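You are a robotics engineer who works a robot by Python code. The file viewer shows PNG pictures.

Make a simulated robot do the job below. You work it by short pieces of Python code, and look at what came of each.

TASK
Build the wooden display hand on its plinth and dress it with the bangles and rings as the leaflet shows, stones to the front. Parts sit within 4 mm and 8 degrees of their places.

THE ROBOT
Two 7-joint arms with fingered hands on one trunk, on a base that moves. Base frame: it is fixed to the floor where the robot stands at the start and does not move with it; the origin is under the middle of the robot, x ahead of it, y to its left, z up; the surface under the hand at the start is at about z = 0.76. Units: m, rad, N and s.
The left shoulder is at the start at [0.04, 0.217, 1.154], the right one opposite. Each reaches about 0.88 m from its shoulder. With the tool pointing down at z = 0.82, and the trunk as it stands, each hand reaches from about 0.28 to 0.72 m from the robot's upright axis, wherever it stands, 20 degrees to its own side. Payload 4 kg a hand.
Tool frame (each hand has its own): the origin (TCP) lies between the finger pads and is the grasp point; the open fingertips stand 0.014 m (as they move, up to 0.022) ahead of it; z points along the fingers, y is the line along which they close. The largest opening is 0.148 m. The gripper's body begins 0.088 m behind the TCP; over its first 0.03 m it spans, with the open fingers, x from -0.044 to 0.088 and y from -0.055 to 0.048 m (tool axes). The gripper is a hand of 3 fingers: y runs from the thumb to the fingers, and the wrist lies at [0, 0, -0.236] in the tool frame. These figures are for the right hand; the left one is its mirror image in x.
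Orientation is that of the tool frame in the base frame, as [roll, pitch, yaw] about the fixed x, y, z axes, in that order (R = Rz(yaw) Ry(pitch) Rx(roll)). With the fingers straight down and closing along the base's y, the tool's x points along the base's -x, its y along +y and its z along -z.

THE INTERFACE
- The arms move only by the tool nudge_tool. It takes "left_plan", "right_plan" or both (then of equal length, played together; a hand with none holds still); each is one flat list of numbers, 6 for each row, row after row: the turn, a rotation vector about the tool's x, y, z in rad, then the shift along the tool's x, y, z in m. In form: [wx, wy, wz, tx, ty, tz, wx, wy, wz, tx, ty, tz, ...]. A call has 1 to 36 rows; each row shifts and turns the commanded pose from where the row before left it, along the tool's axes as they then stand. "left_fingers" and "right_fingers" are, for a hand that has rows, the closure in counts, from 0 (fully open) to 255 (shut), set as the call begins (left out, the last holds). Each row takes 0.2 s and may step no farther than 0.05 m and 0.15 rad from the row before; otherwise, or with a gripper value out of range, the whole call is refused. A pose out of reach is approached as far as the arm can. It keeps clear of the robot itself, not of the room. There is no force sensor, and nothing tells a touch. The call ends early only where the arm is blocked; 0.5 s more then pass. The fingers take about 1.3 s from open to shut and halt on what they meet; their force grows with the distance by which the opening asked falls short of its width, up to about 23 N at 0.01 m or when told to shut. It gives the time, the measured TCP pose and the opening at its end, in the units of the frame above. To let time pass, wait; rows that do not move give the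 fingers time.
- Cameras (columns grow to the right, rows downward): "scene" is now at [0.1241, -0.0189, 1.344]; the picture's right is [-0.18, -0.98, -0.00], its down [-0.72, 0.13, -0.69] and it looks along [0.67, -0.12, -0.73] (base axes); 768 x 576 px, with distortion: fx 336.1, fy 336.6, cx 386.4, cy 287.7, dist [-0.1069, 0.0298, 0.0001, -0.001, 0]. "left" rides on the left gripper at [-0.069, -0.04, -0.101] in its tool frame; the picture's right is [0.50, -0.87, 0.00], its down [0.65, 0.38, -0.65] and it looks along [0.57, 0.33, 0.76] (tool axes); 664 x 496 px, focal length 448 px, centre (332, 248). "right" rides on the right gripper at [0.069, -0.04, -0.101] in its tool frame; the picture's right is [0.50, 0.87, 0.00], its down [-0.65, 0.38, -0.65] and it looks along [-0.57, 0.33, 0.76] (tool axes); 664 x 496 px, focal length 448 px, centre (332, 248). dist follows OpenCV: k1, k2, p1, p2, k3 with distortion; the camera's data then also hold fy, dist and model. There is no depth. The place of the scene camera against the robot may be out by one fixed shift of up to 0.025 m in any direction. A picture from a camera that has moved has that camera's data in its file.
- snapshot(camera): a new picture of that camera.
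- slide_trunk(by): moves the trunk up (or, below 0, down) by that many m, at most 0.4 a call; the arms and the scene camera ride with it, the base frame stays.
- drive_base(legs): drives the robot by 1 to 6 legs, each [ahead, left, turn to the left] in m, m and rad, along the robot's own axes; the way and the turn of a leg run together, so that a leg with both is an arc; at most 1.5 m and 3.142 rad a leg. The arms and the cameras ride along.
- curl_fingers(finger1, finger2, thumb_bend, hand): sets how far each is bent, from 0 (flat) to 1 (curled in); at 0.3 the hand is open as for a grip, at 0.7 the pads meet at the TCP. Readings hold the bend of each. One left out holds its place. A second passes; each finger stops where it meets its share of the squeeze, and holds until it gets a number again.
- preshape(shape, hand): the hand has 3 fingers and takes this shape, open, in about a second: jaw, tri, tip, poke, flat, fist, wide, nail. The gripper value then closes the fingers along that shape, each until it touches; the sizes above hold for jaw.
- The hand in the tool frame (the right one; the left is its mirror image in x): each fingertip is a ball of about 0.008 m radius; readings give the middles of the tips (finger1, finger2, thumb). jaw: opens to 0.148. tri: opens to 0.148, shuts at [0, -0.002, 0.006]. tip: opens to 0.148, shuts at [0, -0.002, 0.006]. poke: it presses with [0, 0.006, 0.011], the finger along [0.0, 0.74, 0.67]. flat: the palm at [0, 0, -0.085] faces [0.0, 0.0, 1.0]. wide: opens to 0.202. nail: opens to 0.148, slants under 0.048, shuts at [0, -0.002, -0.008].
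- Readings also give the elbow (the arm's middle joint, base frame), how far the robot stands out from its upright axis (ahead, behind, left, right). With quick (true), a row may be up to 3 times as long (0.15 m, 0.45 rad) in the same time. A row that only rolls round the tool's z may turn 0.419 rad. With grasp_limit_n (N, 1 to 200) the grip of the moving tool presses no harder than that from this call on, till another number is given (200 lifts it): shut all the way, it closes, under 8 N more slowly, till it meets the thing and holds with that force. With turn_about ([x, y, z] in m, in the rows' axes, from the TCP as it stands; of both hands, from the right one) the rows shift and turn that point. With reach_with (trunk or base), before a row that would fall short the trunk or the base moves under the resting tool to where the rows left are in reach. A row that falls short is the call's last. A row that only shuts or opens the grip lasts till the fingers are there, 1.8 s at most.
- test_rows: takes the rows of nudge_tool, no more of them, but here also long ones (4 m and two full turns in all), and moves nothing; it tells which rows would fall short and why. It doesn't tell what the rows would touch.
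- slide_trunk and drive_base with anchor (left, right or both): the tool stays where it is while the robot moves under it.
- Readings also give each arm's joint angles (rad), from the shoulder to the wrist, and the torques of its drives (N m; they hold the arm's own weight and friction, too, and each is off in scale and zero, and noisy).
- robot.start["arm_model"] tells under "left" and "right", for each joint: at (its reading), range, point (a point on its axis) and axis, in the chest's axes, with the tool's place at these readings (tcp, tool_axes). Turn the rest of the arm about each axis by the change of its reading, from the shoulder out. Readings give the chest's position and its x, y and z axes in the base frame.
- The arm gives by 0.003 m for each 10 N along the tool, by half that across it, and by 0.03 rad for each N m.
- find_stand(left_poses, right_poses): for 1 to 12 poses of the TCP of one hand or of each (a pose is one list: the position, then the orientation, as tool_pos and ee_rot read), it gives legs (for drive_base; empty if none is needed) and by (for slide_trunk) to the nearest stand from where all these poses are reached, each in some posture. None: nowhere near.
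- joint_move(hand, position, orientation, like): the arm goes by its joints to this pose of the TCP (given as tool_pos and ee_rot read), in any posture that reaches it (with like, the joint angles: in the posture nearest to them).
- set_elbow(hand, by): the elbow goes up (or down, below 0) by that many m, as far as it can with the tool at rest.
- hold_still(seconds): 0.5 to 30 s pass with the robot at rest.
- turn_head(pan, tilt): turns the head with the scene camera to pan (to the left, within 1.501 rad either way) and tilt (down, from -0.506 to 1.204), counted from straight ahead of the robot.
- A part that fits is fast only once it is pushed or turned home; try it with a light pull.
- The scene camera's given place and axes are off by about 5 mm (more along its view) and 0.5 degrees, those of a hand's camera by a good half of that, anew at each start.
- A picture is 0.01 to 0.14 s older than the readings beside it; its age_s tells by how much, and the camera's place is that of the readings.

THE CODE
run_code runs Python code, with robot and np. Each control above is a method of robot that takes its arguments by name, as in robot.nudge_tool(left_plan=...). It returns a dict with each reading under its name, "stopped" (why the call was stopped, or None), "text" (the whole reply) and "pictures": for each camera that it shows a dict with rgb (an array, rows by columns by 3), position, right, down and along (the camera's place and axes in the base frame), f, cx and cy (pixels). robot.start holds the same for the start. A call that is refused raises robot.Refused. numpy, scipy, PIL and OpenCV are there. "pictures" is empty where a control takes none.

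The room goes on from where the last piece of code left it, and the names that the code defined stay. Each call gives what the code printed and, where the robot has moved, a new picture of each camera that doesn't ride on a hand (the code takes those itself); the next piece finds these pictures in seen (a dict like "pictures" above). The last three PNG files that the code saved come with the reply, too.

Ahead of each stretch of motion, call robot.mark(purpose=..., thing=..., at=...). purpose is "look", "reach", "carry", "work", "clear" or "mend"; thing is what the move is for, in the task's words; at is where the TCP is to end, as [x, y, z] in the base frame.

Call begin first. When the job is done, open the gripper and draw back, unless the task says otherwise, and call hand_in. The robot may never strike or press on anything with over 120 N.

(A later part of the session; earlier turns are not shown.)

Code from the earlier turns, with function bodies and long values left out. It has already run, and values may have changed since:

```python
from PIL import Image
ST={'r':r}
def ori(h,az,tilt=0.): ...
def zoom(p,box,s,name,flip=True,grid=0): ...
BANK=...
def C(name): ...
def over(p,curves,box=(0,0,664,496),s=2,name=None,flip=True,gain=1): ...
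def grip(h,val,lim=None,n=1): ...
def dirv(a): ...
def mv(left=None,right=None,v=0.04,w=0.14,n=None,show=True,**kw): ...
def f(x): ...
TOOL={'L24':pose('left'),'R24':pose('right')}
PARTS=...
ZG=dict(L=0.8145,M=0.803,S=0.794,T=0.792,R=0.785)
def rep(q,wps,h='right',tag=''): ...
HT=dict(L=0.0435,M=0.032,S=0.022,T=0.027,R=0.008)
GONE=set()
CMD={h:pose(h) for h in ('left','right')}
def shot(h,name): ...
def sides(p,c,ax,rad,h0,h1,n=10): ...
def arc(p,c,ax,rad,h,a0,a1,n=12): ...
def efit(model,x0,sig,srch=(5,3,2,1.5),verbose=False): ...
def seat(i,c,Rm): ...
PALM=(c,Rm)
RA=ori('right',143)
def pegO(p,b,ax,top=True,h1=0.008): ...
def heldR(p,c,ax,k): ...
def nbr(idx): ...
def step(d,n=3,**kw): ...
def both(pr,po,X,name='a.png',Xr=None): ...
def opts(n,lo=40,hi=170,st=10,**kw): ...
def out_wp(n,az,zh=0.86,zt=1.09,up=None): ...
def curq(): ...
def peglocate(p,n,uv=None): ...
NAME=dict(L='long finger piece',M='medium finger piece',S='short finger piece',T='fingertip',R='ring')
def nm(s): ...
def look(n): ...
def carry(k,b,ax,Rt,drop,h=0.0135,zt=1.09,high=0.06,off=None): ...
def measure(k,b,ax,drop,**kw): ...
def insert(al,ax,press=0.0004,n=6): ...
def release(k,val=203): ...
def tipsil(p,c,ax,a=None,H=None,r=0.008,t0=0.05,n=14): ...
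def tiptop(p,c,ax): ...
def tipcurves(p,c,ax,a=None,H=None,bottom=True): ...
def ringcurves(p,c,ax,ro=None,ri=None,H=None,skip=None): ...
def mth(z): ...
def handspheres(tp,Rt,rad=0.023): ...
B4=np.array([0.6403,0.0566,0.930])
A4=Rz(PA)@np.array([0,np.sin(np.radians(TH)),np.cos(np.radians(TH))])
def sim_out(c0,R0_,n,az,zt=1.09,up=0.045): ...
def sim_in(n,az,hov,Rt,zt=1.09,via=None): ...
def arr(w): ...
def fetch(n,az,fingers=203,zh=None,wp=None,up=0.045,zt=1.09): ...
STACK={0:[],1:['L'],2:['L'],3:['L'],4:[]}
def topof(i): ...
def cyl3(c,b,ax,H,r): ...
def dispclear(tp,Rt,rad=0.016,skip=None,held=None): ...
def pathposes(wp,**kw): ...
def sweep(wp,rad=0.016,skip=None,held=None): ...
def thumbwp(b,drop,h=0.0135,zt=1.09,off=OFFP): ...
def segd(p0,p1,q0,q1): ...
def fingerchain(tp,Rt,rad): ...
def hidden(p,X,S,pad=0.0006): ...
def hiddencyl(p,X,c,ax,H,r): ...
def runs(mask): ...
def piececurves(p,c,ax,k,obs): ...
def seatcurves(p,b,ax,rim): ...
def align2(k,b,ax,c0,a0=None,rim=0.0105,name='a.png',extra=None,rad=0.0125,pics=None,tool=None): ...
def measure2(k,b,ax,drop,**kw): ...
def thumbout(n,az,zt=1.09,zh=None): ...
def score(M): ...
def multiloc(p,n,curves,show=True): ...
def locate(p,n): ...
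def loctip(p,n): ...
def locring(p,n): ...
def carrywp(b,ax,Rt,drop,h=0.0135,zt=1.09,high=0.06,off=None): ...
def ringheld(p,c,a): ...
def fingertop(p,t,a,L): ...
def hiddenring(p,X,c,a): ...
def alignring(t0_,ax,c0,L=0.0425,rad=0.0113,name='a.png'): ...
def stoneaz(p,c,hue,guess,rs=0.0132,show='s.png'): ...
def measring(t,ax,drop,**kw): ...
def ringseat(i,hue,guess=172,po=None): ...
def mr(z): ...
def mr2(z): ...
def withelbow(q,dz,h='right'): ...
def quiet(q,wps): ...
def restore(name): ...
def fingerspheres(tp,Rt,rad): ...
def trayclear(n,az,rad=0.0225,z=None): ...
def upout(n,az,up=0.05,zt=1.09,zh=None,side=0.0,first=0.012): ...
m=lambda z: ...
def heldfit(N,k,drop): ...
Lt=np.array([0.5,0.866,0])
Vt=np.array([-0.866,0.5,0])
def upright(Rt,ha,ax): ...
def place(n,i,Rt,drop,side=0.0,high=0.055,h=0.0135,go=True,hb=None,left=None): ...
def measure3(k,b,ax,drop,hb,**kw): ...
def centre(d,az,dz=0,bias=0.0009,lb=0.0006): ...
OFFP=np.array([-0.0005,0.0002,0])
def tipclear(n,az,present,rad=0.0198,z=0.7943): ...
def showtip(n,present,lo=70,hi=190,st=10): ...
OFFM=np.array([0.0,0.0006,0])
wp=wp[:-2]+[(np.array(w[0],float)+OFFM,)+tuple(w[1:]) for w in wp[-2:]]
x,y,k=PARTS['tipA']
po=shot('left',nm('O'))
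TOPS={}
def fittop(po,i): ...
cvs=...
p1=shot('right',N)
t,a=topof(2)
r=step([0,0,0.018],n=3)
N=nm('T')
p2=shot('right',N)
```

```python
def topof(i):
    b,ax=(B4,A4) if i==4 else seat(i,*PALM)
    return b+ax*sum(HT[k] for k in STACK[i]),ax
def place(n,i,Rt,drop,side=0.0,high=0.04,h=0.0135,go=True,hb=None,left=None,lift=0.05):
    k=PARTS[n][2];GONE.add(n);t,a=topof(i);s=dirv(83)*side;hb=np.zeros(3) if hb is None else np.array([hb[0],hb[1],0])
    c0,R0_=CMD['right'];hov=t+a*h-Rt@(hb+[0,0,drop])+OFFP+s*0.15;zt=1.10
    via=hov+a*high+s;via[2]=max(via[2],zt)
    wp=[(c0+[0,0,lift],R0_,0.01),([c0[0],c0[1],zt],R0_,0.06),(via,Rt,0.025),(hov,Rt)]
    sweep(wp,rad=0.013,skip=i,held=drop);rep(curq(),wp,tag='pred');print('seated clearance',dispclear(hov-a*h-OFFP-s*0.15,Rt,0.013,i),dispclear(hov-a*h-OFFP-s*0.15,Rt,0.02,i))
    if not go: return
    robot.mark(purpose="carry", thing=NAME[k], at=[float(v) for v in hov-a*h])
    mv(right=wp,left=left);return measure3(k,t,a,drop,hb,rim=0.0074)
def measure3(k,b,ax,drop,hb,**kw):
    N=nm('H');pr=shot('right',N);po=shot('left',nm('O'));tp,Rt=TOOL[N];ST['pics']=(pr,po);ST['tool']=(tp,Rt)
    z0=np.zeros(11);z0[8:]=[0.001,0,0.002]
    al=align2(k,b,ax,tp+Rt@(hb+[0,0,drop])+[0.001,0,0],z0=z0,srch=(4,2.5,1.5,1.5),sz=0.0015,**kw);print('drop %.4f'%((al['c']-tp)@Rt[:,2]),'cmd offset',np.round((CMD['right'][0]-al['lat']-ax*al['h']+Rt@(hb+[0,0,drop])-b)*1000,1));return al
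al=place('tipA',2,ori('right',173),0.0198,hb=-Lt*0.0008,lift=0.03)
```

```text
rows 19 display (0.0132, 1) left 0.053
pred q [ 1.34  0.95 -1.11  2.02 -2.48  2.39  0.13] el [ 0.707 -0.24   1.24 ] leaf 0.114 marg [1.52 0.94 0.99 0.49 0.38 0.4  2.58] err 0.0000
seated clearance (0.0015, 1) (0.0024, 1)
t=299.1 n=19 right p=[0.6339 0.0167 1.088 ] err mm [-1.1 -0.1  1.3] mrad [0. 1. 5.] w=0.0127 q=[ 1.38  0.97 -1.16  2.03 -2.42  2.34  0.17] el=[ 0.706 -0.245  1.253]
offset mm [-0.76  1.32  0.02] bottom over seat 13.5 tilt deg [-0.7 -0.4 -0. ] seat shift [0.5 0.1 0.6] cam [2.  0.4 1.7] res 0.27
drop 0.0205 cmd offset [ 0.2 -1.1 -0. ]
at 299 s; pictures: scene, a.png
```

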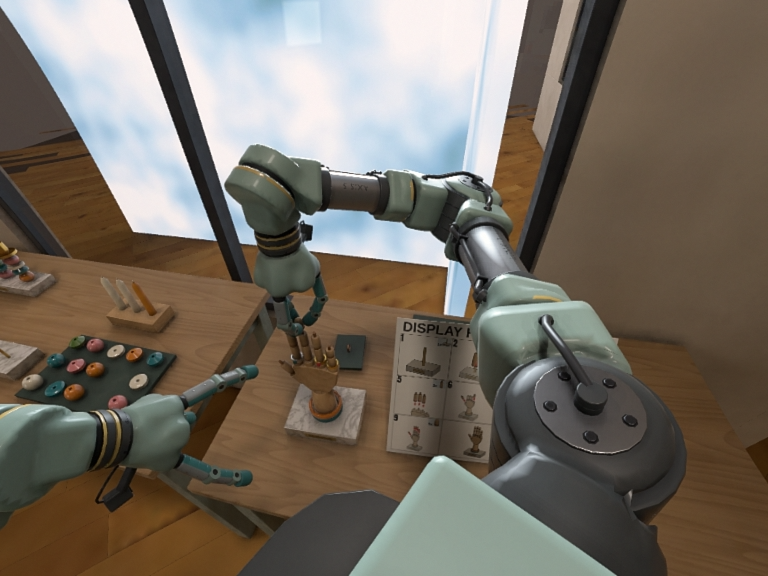

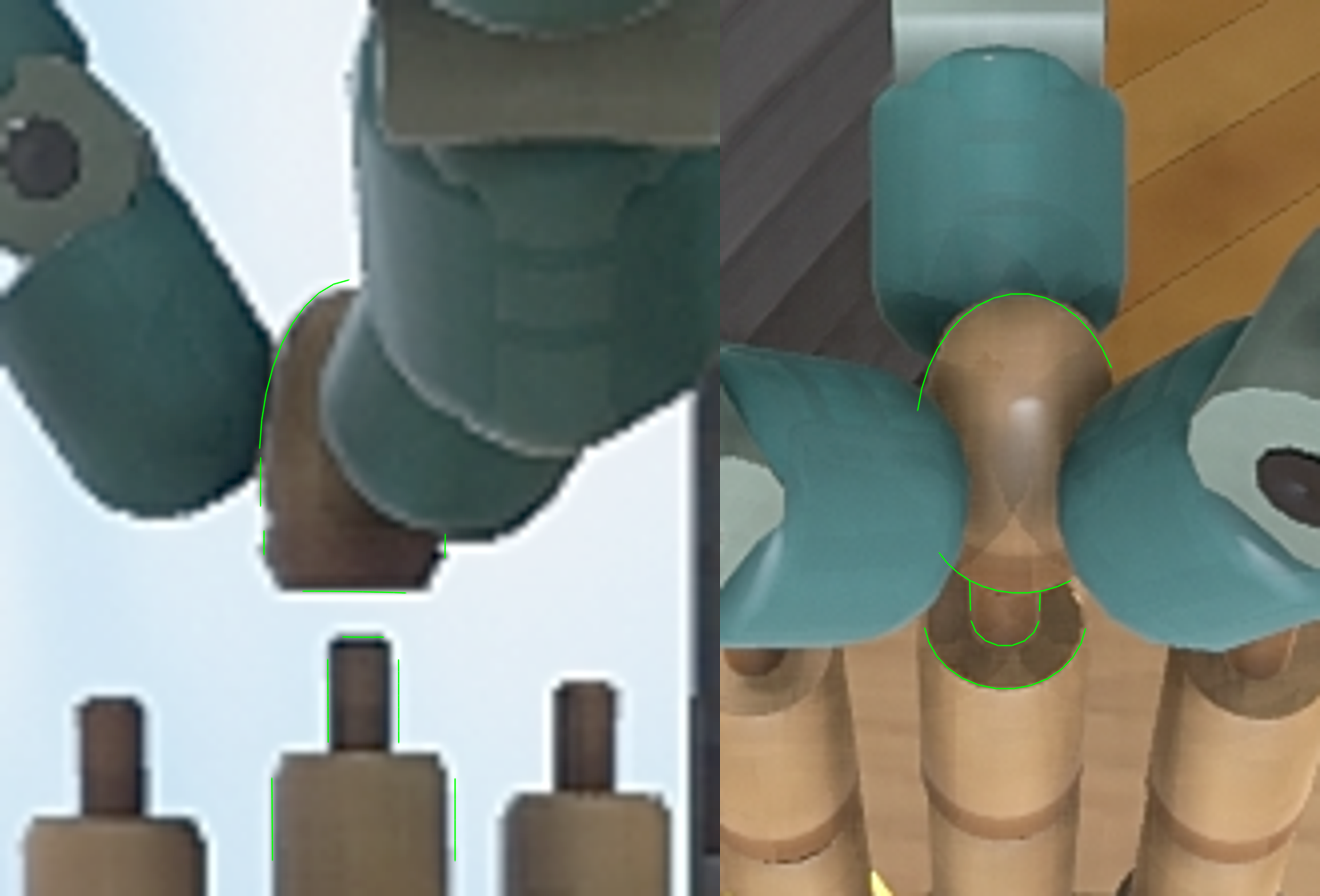

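```python
al['lat']=np.array([-0.0007,0.0012,0]);r=insert(al,a,press=0.0005)
```

```text
t=300.6 n=6 right p=[0.6352 0.0162 1.0754] err mm [-0.4  0.5  2.7] mrad [0. 1. 3.] w=0.0127 q=[ 1.34  0.97 -1.15  2.04 -2.43  2.31  0.18] el=[ 0.706 -0.246  1.242]
dtorque [-1.1  0.7 -1.1  0.2 -0.1 -0.  -0. ]
at 301 s; pictures: scene, a.png
```

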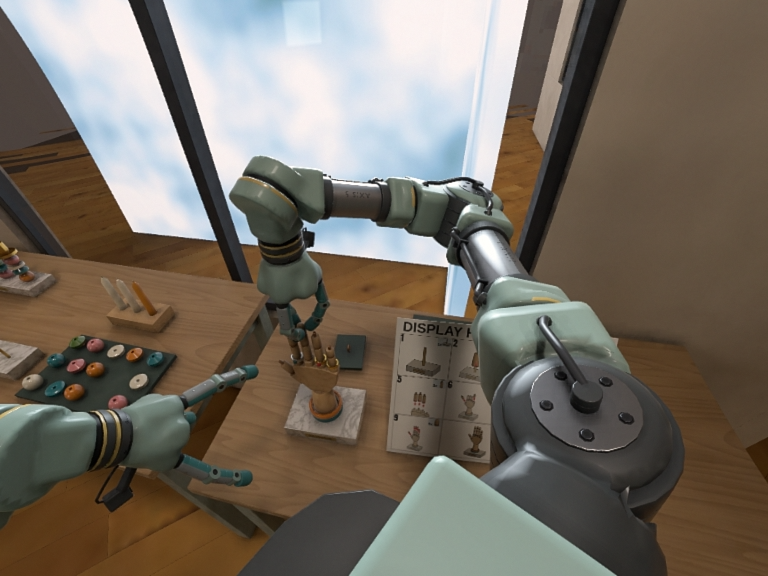

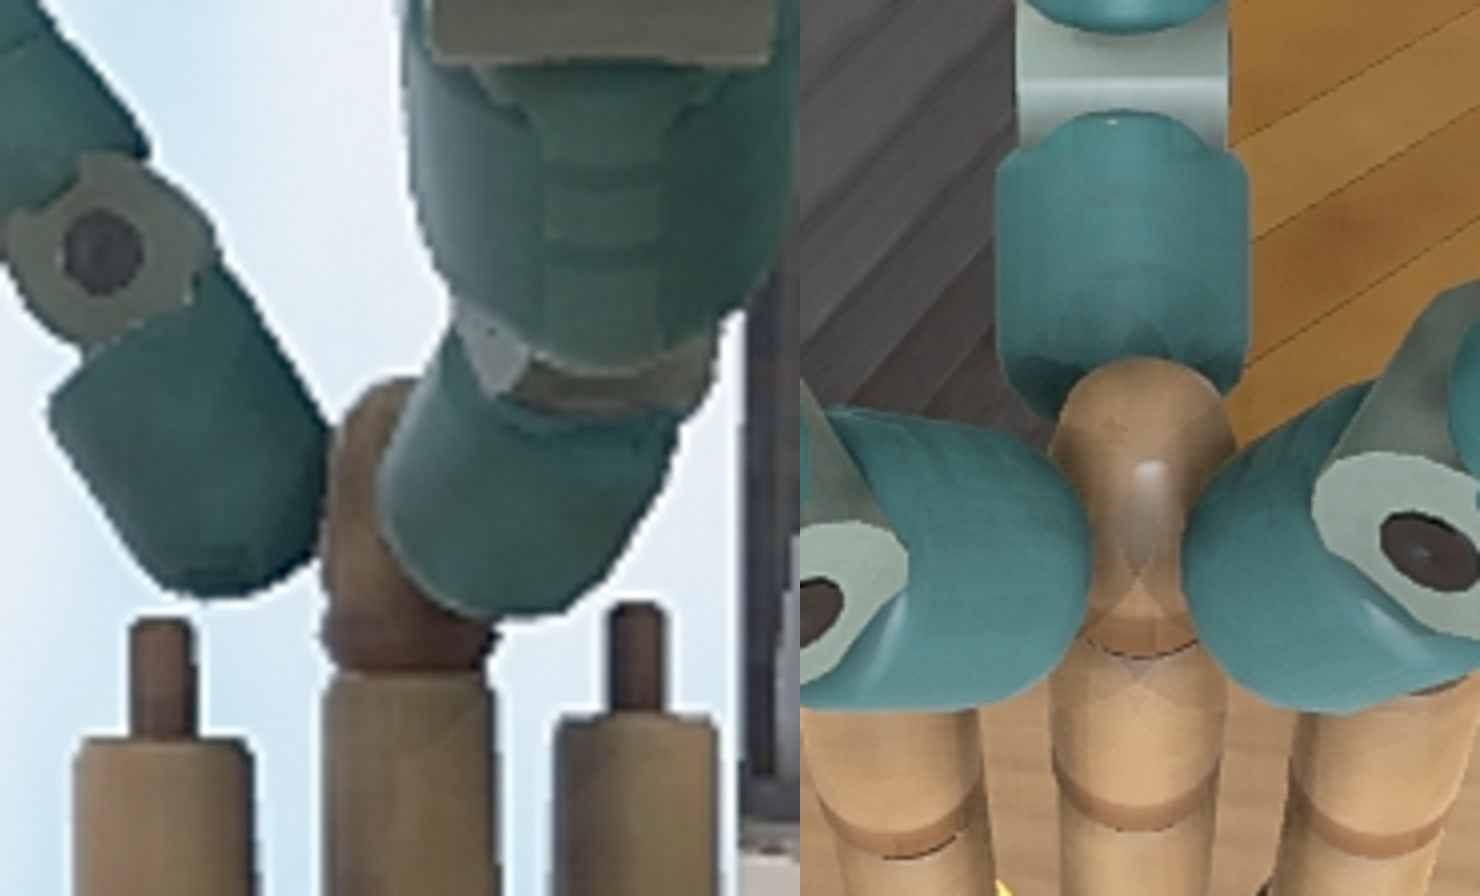

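```python
r=release('T',210);STACK[2].append('T')
pr=shot('right',nm('H'));po=shot('left',nm('O'));both(pr,po,t+a*0.012)
ZG['T']=0.795
wp=upout('tipE',126,up=0.035,zt=1.10);sweep(wp,rad=0.0205,skip=2)
d,tp=fetch('tipE',126,fingers=210,wp=wp)
p=C(list(BANK)[-1]);zoom(p,(0,0,664,496),2,'f.png');0
```

```text
t 301.7 None right p [0.6368, 0.0159, 1.0727] w 0.0272 [[0.0179, 0.0105, 0.0062], [-0.0181, 0.0097, 0.0064], [0.0, -0.0206, 0.0048]]
rows 22 display (0.0077, 1) left 0.050
pred q [ 0.96  1.39 -1.82  1.12 -1.47  0.9   0.18] el [ 0.668 -0.41   1.222] leaf 0.130 marg [1.51 0.86 0.75 0.48 0.43 0.48 2.78] err 0.0000
t=306.6 n=22 right p=[ 0.8559 -0.3336  0.797 ] err mm [-0.8  1.4  2. ] mrad [-2.  2. -1.] w=0.0273 q=[ 1.    1.41 -1.85  1.16 -1.49  0.9   0.21] el=[ 0.665 -0.417  1.226]
tipE [ 0.8559 -0.3335  0.0003] res 0.31 score 0.92
T131 part minus grip mm [0.5 0.1] tcp z 0.7964
at 307 s; pictures: scene, a.png, r.png, f.png
```

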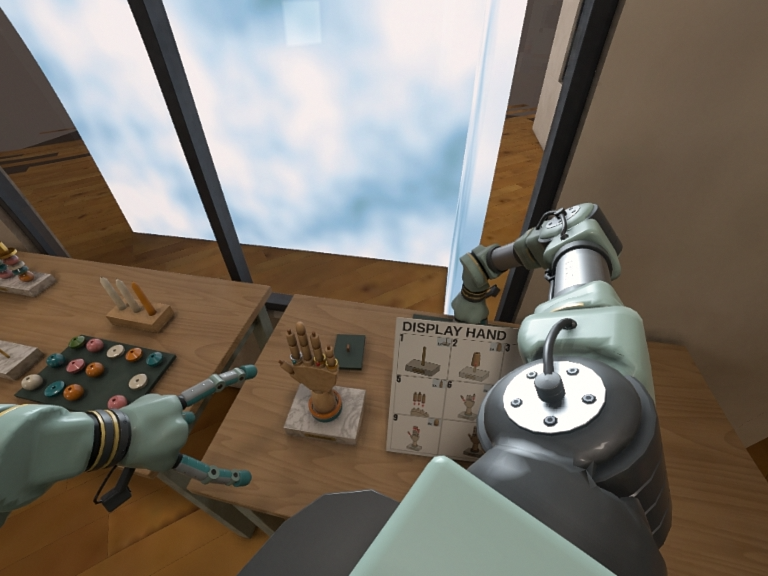

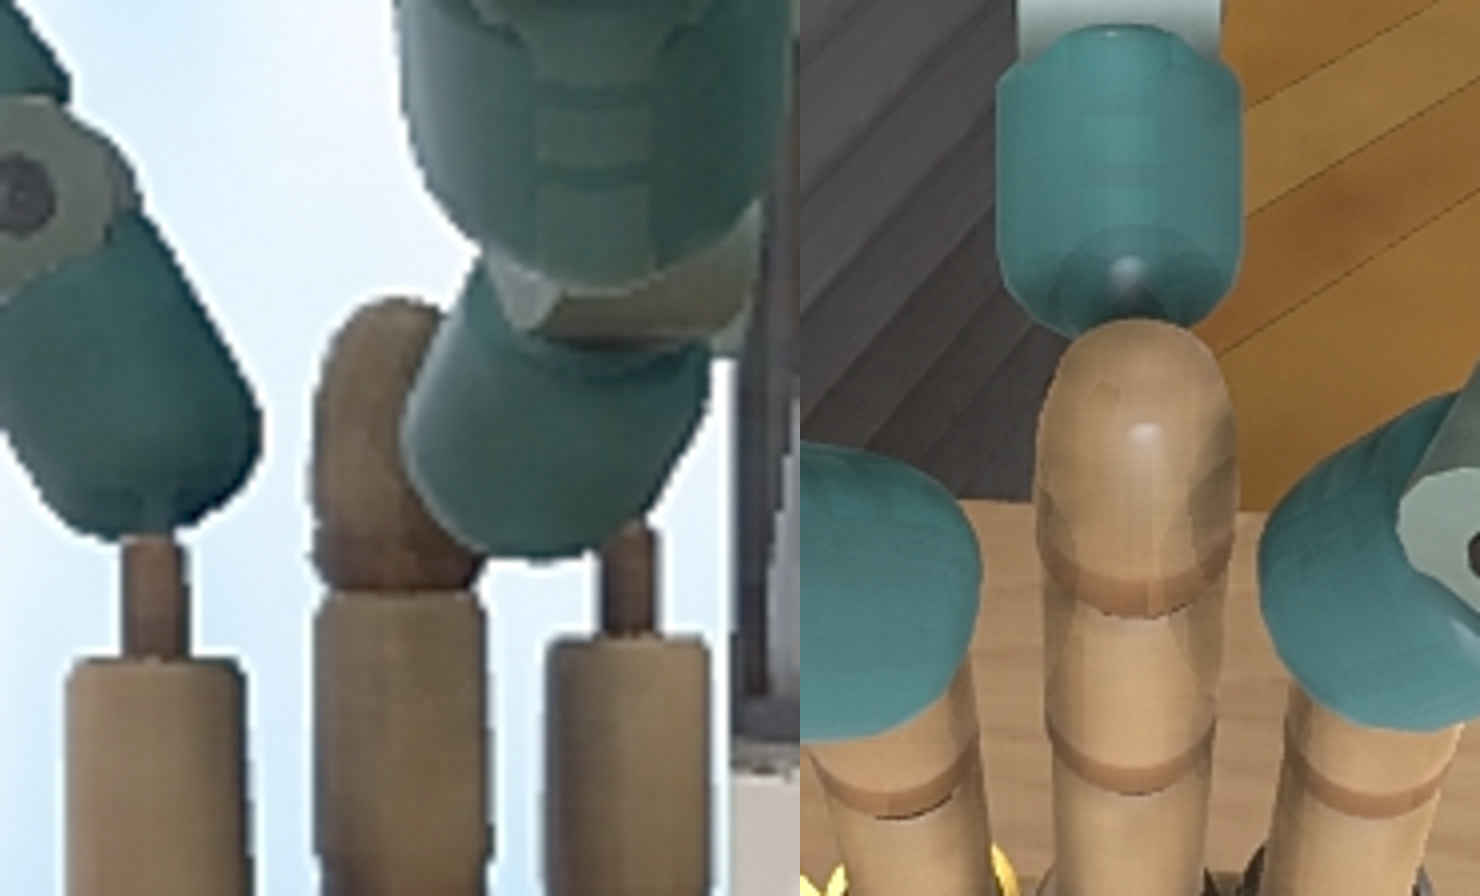

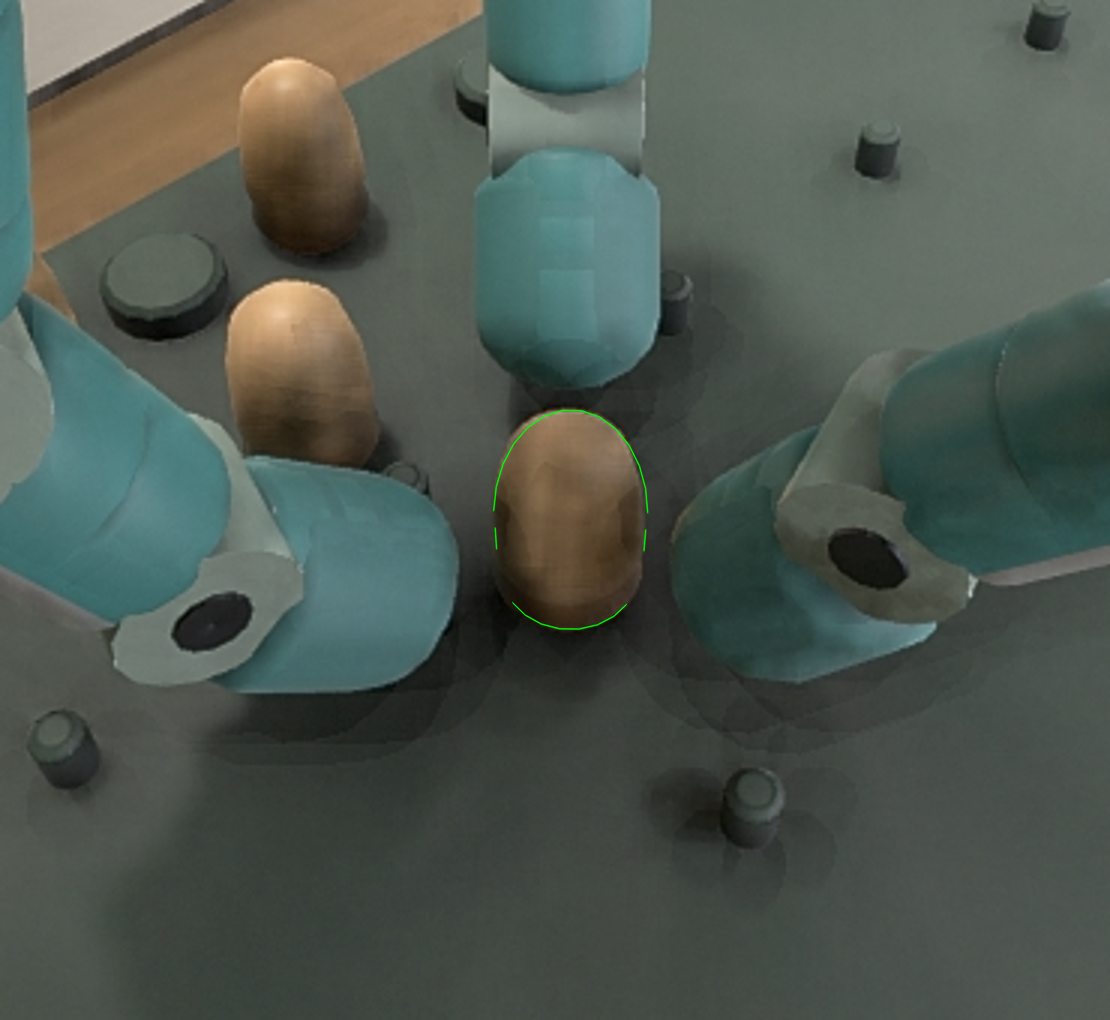

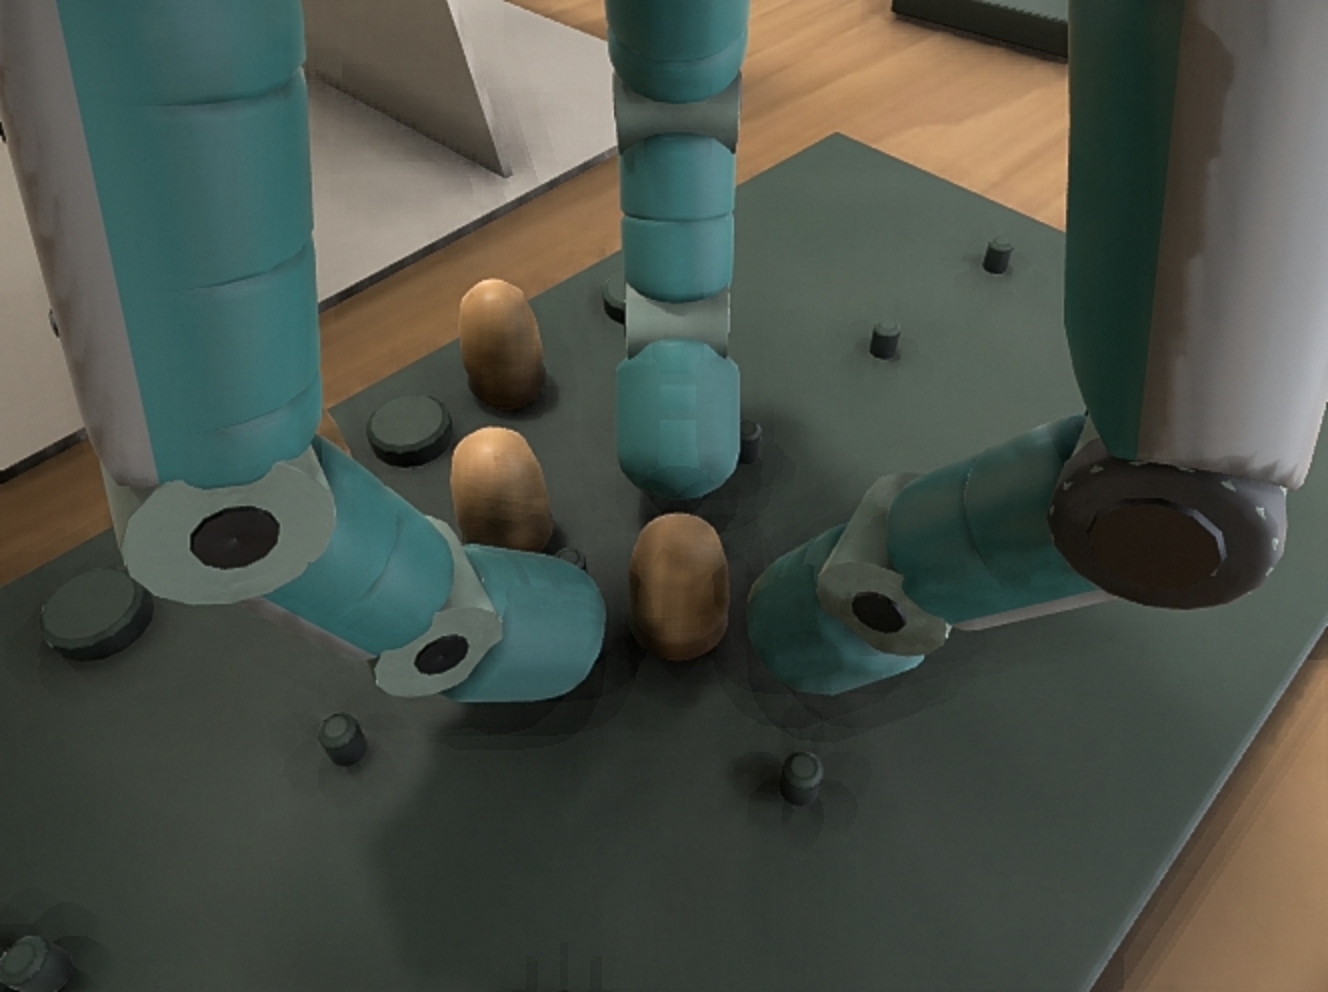

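```python
for n in ['tipB','tipD']: loctip(p,n)
r=centre(d,126,-0.0018,lb=0.0001)
r=grip('right',255,8);N=nm('T');shot('right',N);hb,ha=heldfit(N,'T',0.0225)
place('tipE',1,RA,0.020,side=-0.006,go=False)
```

```text
tipB [ 0.7934 -0.307   0.0004] res 0.32 score 0.81
tipD [ 0.8202 -0.3362  0.    ] res 0.21 score 0.75
correction [ 1.1 -0.6  0. ]
t=307.1 n=1 right p=[ 0.8571 -0.3341  0.7938] err mm [-0.7  1.5  0.6] mrad [-4.  2. -1.] w=0.0273 q=[ 0.99  1.4  -1.85  1.14 -1.48  0.9   0.2 ] el=[ 0.666 -0.412  1.228]
t 308.3 None right p [0.8571, -0.3341, 0.794] w 0.0143 [[0.0107, 0.0059, 0.005], [-0.0129, 0.0072, 0.0051], [0.0001, -0.0137, 0.0046]]
held bottom (tool) mm [-1.6  0.1 20.7] tilt across 0.1 along -1.1 score 1.19
rows 21 display (0.0019, 2) left 0.053
pred q [ 1.37  1.02 -1.16  2.08 -2.4   2.3   0.72] el [ 0.708 -0.265  1.248] leaf 0.132 marg [1.5  0.87 0.72 0.43 0.47 0.48 2.28] err 0.0000
seated clearance (0.0017, 2) (0.0048, 2)
at 308 s; pictures: scene, r.png
```

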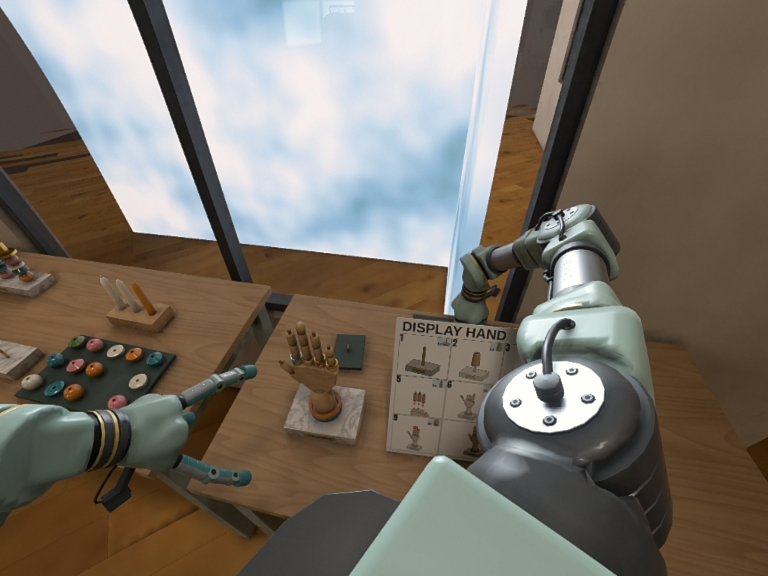

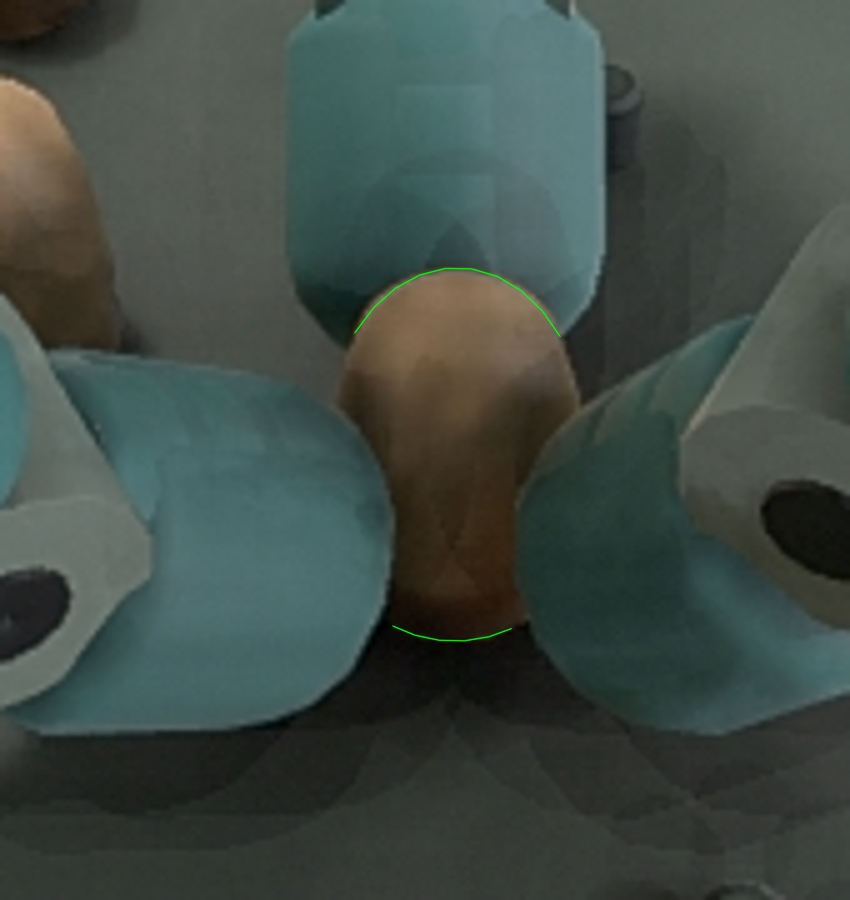

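```python
OFFP=np.array([0.0,-0.0003,0])
t,a=topof(1);al=place('tipE',1,RA,0.0195,side=-0.006,hb=-Lt*0.0006+Vt*0.0005)
```

```text
rows 21 display (0.0032, 2) left 0.054
pred q [ 1.36  1.02 -1.17  2.08 -2.4   2.3   0.72] el [ 0.707 -0.266  1.248] leaf 0.132 marg [1.5  0.87 0.72 0.43 0.47 0.48 2.28] err 0.0000
seated clearance (0.0023, 2) (0.0053, 2)
t=313.1 n=21 right p=[ 0.6337 -0.0061  1.0817] err mm [ 1.   0.2 -0.7] mrad [-1. -2. -4.] w=0.0145 q=[ 1.37  1.03 -1.17  2.1  -2.39  2.3   0.74] el=[ 0.705 -0.27   1.248]
offset mm [-0.14 -0.59 -0.01] bottom over seat 13.2 tilt deg [-0.7 -0.7 -0. ] seat shift [ 0.5 -0.1 -0. ] cam [ 0.9 -0.4  2.4] res 0.27
drop 0.0194 cmd offset [ 0.1 -0.6  0.3]
at 313 s; pictures: scene, a.png
```

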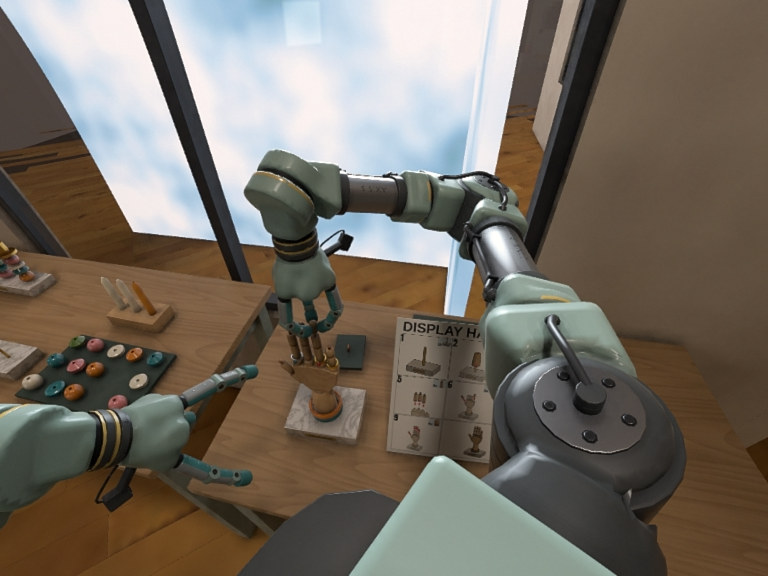

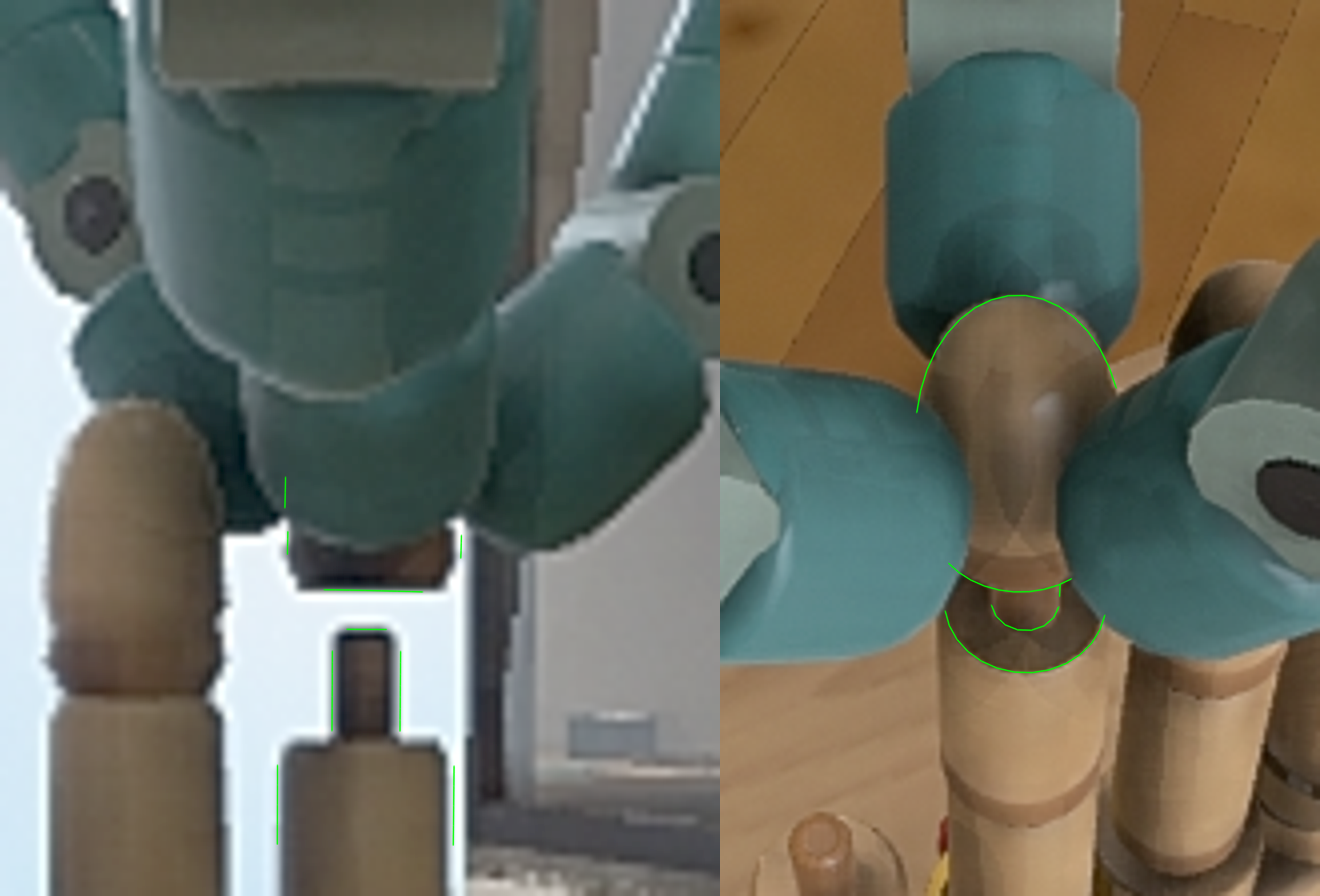

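```python
r=insert(al,a,press=0.0004)
```

```text
t=314.3 n=6 right p=[ 0.6337 -0.0061  1.0697] err mm [ 0.9 -0.5  0.9] mrad [-1. -2. -4.] w=0.0139 q=[ 1.34  1.03 -1.17  2.1  -2.4   2.27  0.75] el=[ 0.708 -0.27   1.245]
dtorque [-0.1 -0.1  0.2  1.2  0.  -0.   0.1]
at 314 s; pictures: scene, a.png
```

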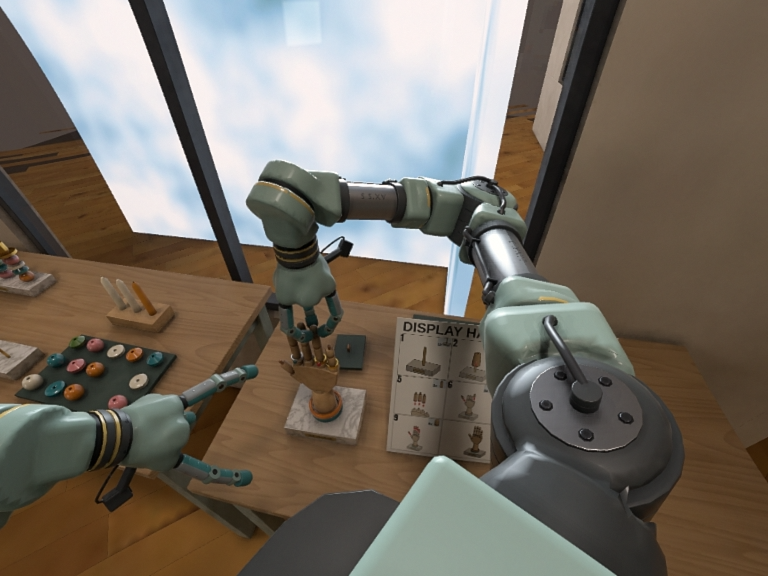

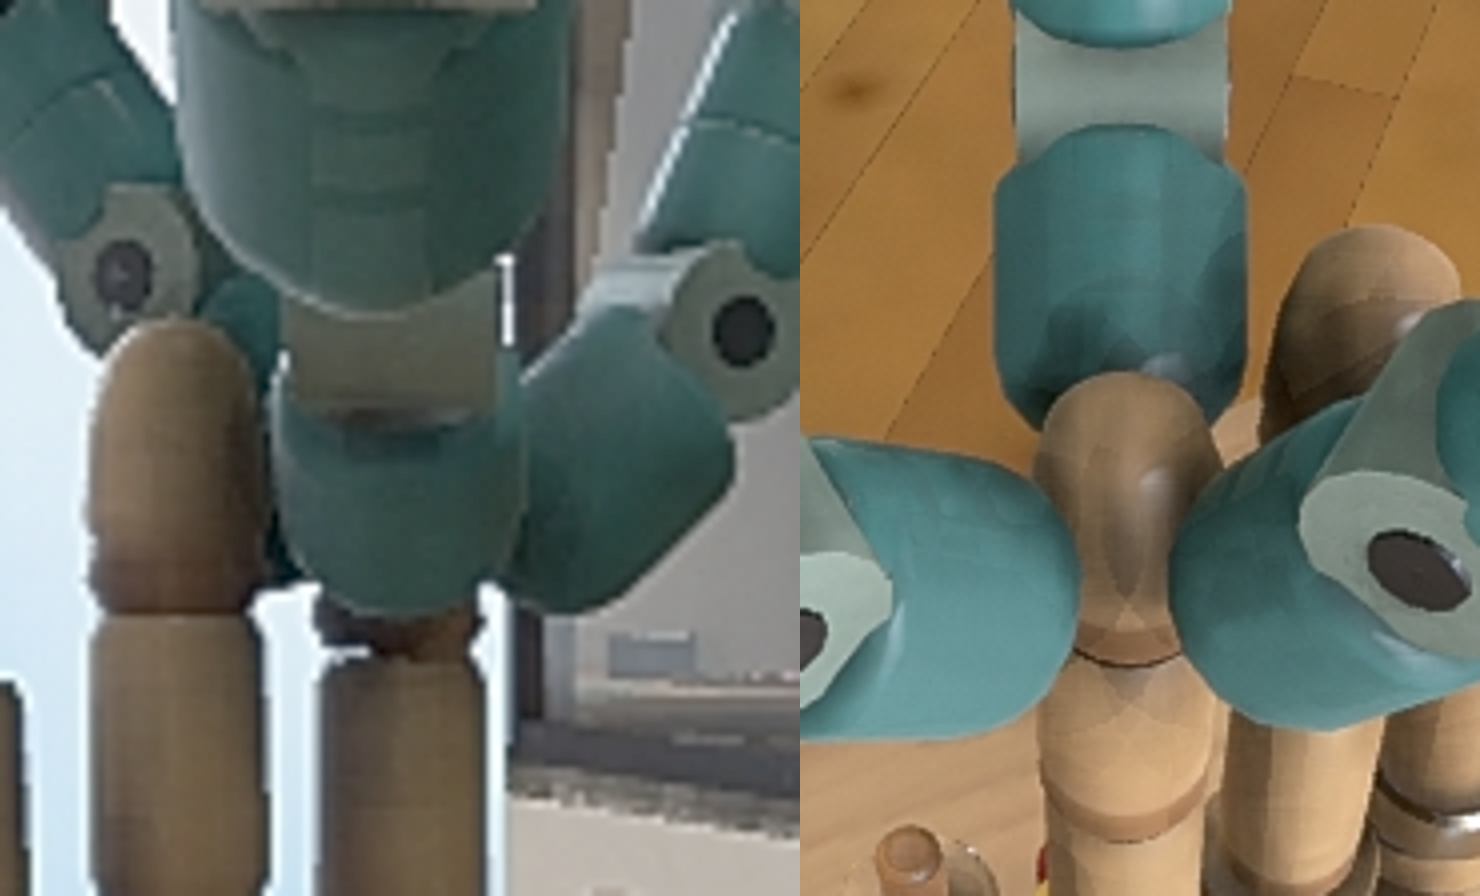

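```python
r=release('T',211);STACK[1].append('T')
pr=shot('right',nm('H'));po=shot('left',nm('O'));both(pr,po,t+a*0.012)
PARTS.update(tipB=(0.7948,-0.308,'T'),tipD=(0.8216,-0.3378,'T'));ZG['T']=0.7948;OFFM=np.array([0.0002,0.0002,0])
showtip('tipB',['tipC','tipD'],100,122,3)
wp=upout('tipB',109,up=0.04,zt=1.10,side=-0.004);sweep(wp,rad=0.020,skip=1)
d,tp=fetch('tipB',109,fingers=211,wp=wp)
p=C(list(BANK)[-1]);zoom(p,(0,0,664,496),2,'f.png');0
```

```text
t 315.7 None right p [0.6336, -0.006, 1.0694] w 0.0263 [[0.018, 0.01, 0.0062], [-0.0174, 0.0104, 0.0046], [0.0001, -0.0202, 0.0049]]
tipB | 100:2.9/2.2 103:4.2/1.9 106:5.6/1.6 109:7.0/1.4 112:5.7/1.3 115:4.3/1.3 118:2.7/1.3 121:1.1/1.3
rows 20 display (0.0058, 2) left 0.050
pred q [ 1.12  1.47 -2.    1.46 -1.72  0.81  0.88] el [ 0.659 -0.429  1.242] leaf 0.096 marg [1.5  0.78 0.57 0.41 0.47 0.5  2.12] err 0.0000
t=320.0 n=20 right p=[ 0.7957 -0.307   0.7971] err mm [0.7 0.8 2.3] mrad [-5. -2.  3.] w=0.0271 q=[ 1.04  1.49 -1.89  1.5  -1.77  0.84  0.9 ] el=[ 0.656 -0.439  1.242]
tipB [ 0.7952 -0.3066  0.0006] res 0.53 score 0.88
T139 part minus grip mm [-0.3  1.3] tcp z 0.7965
at 320 s; pictures: scene, a.png, r.png, f.png
```

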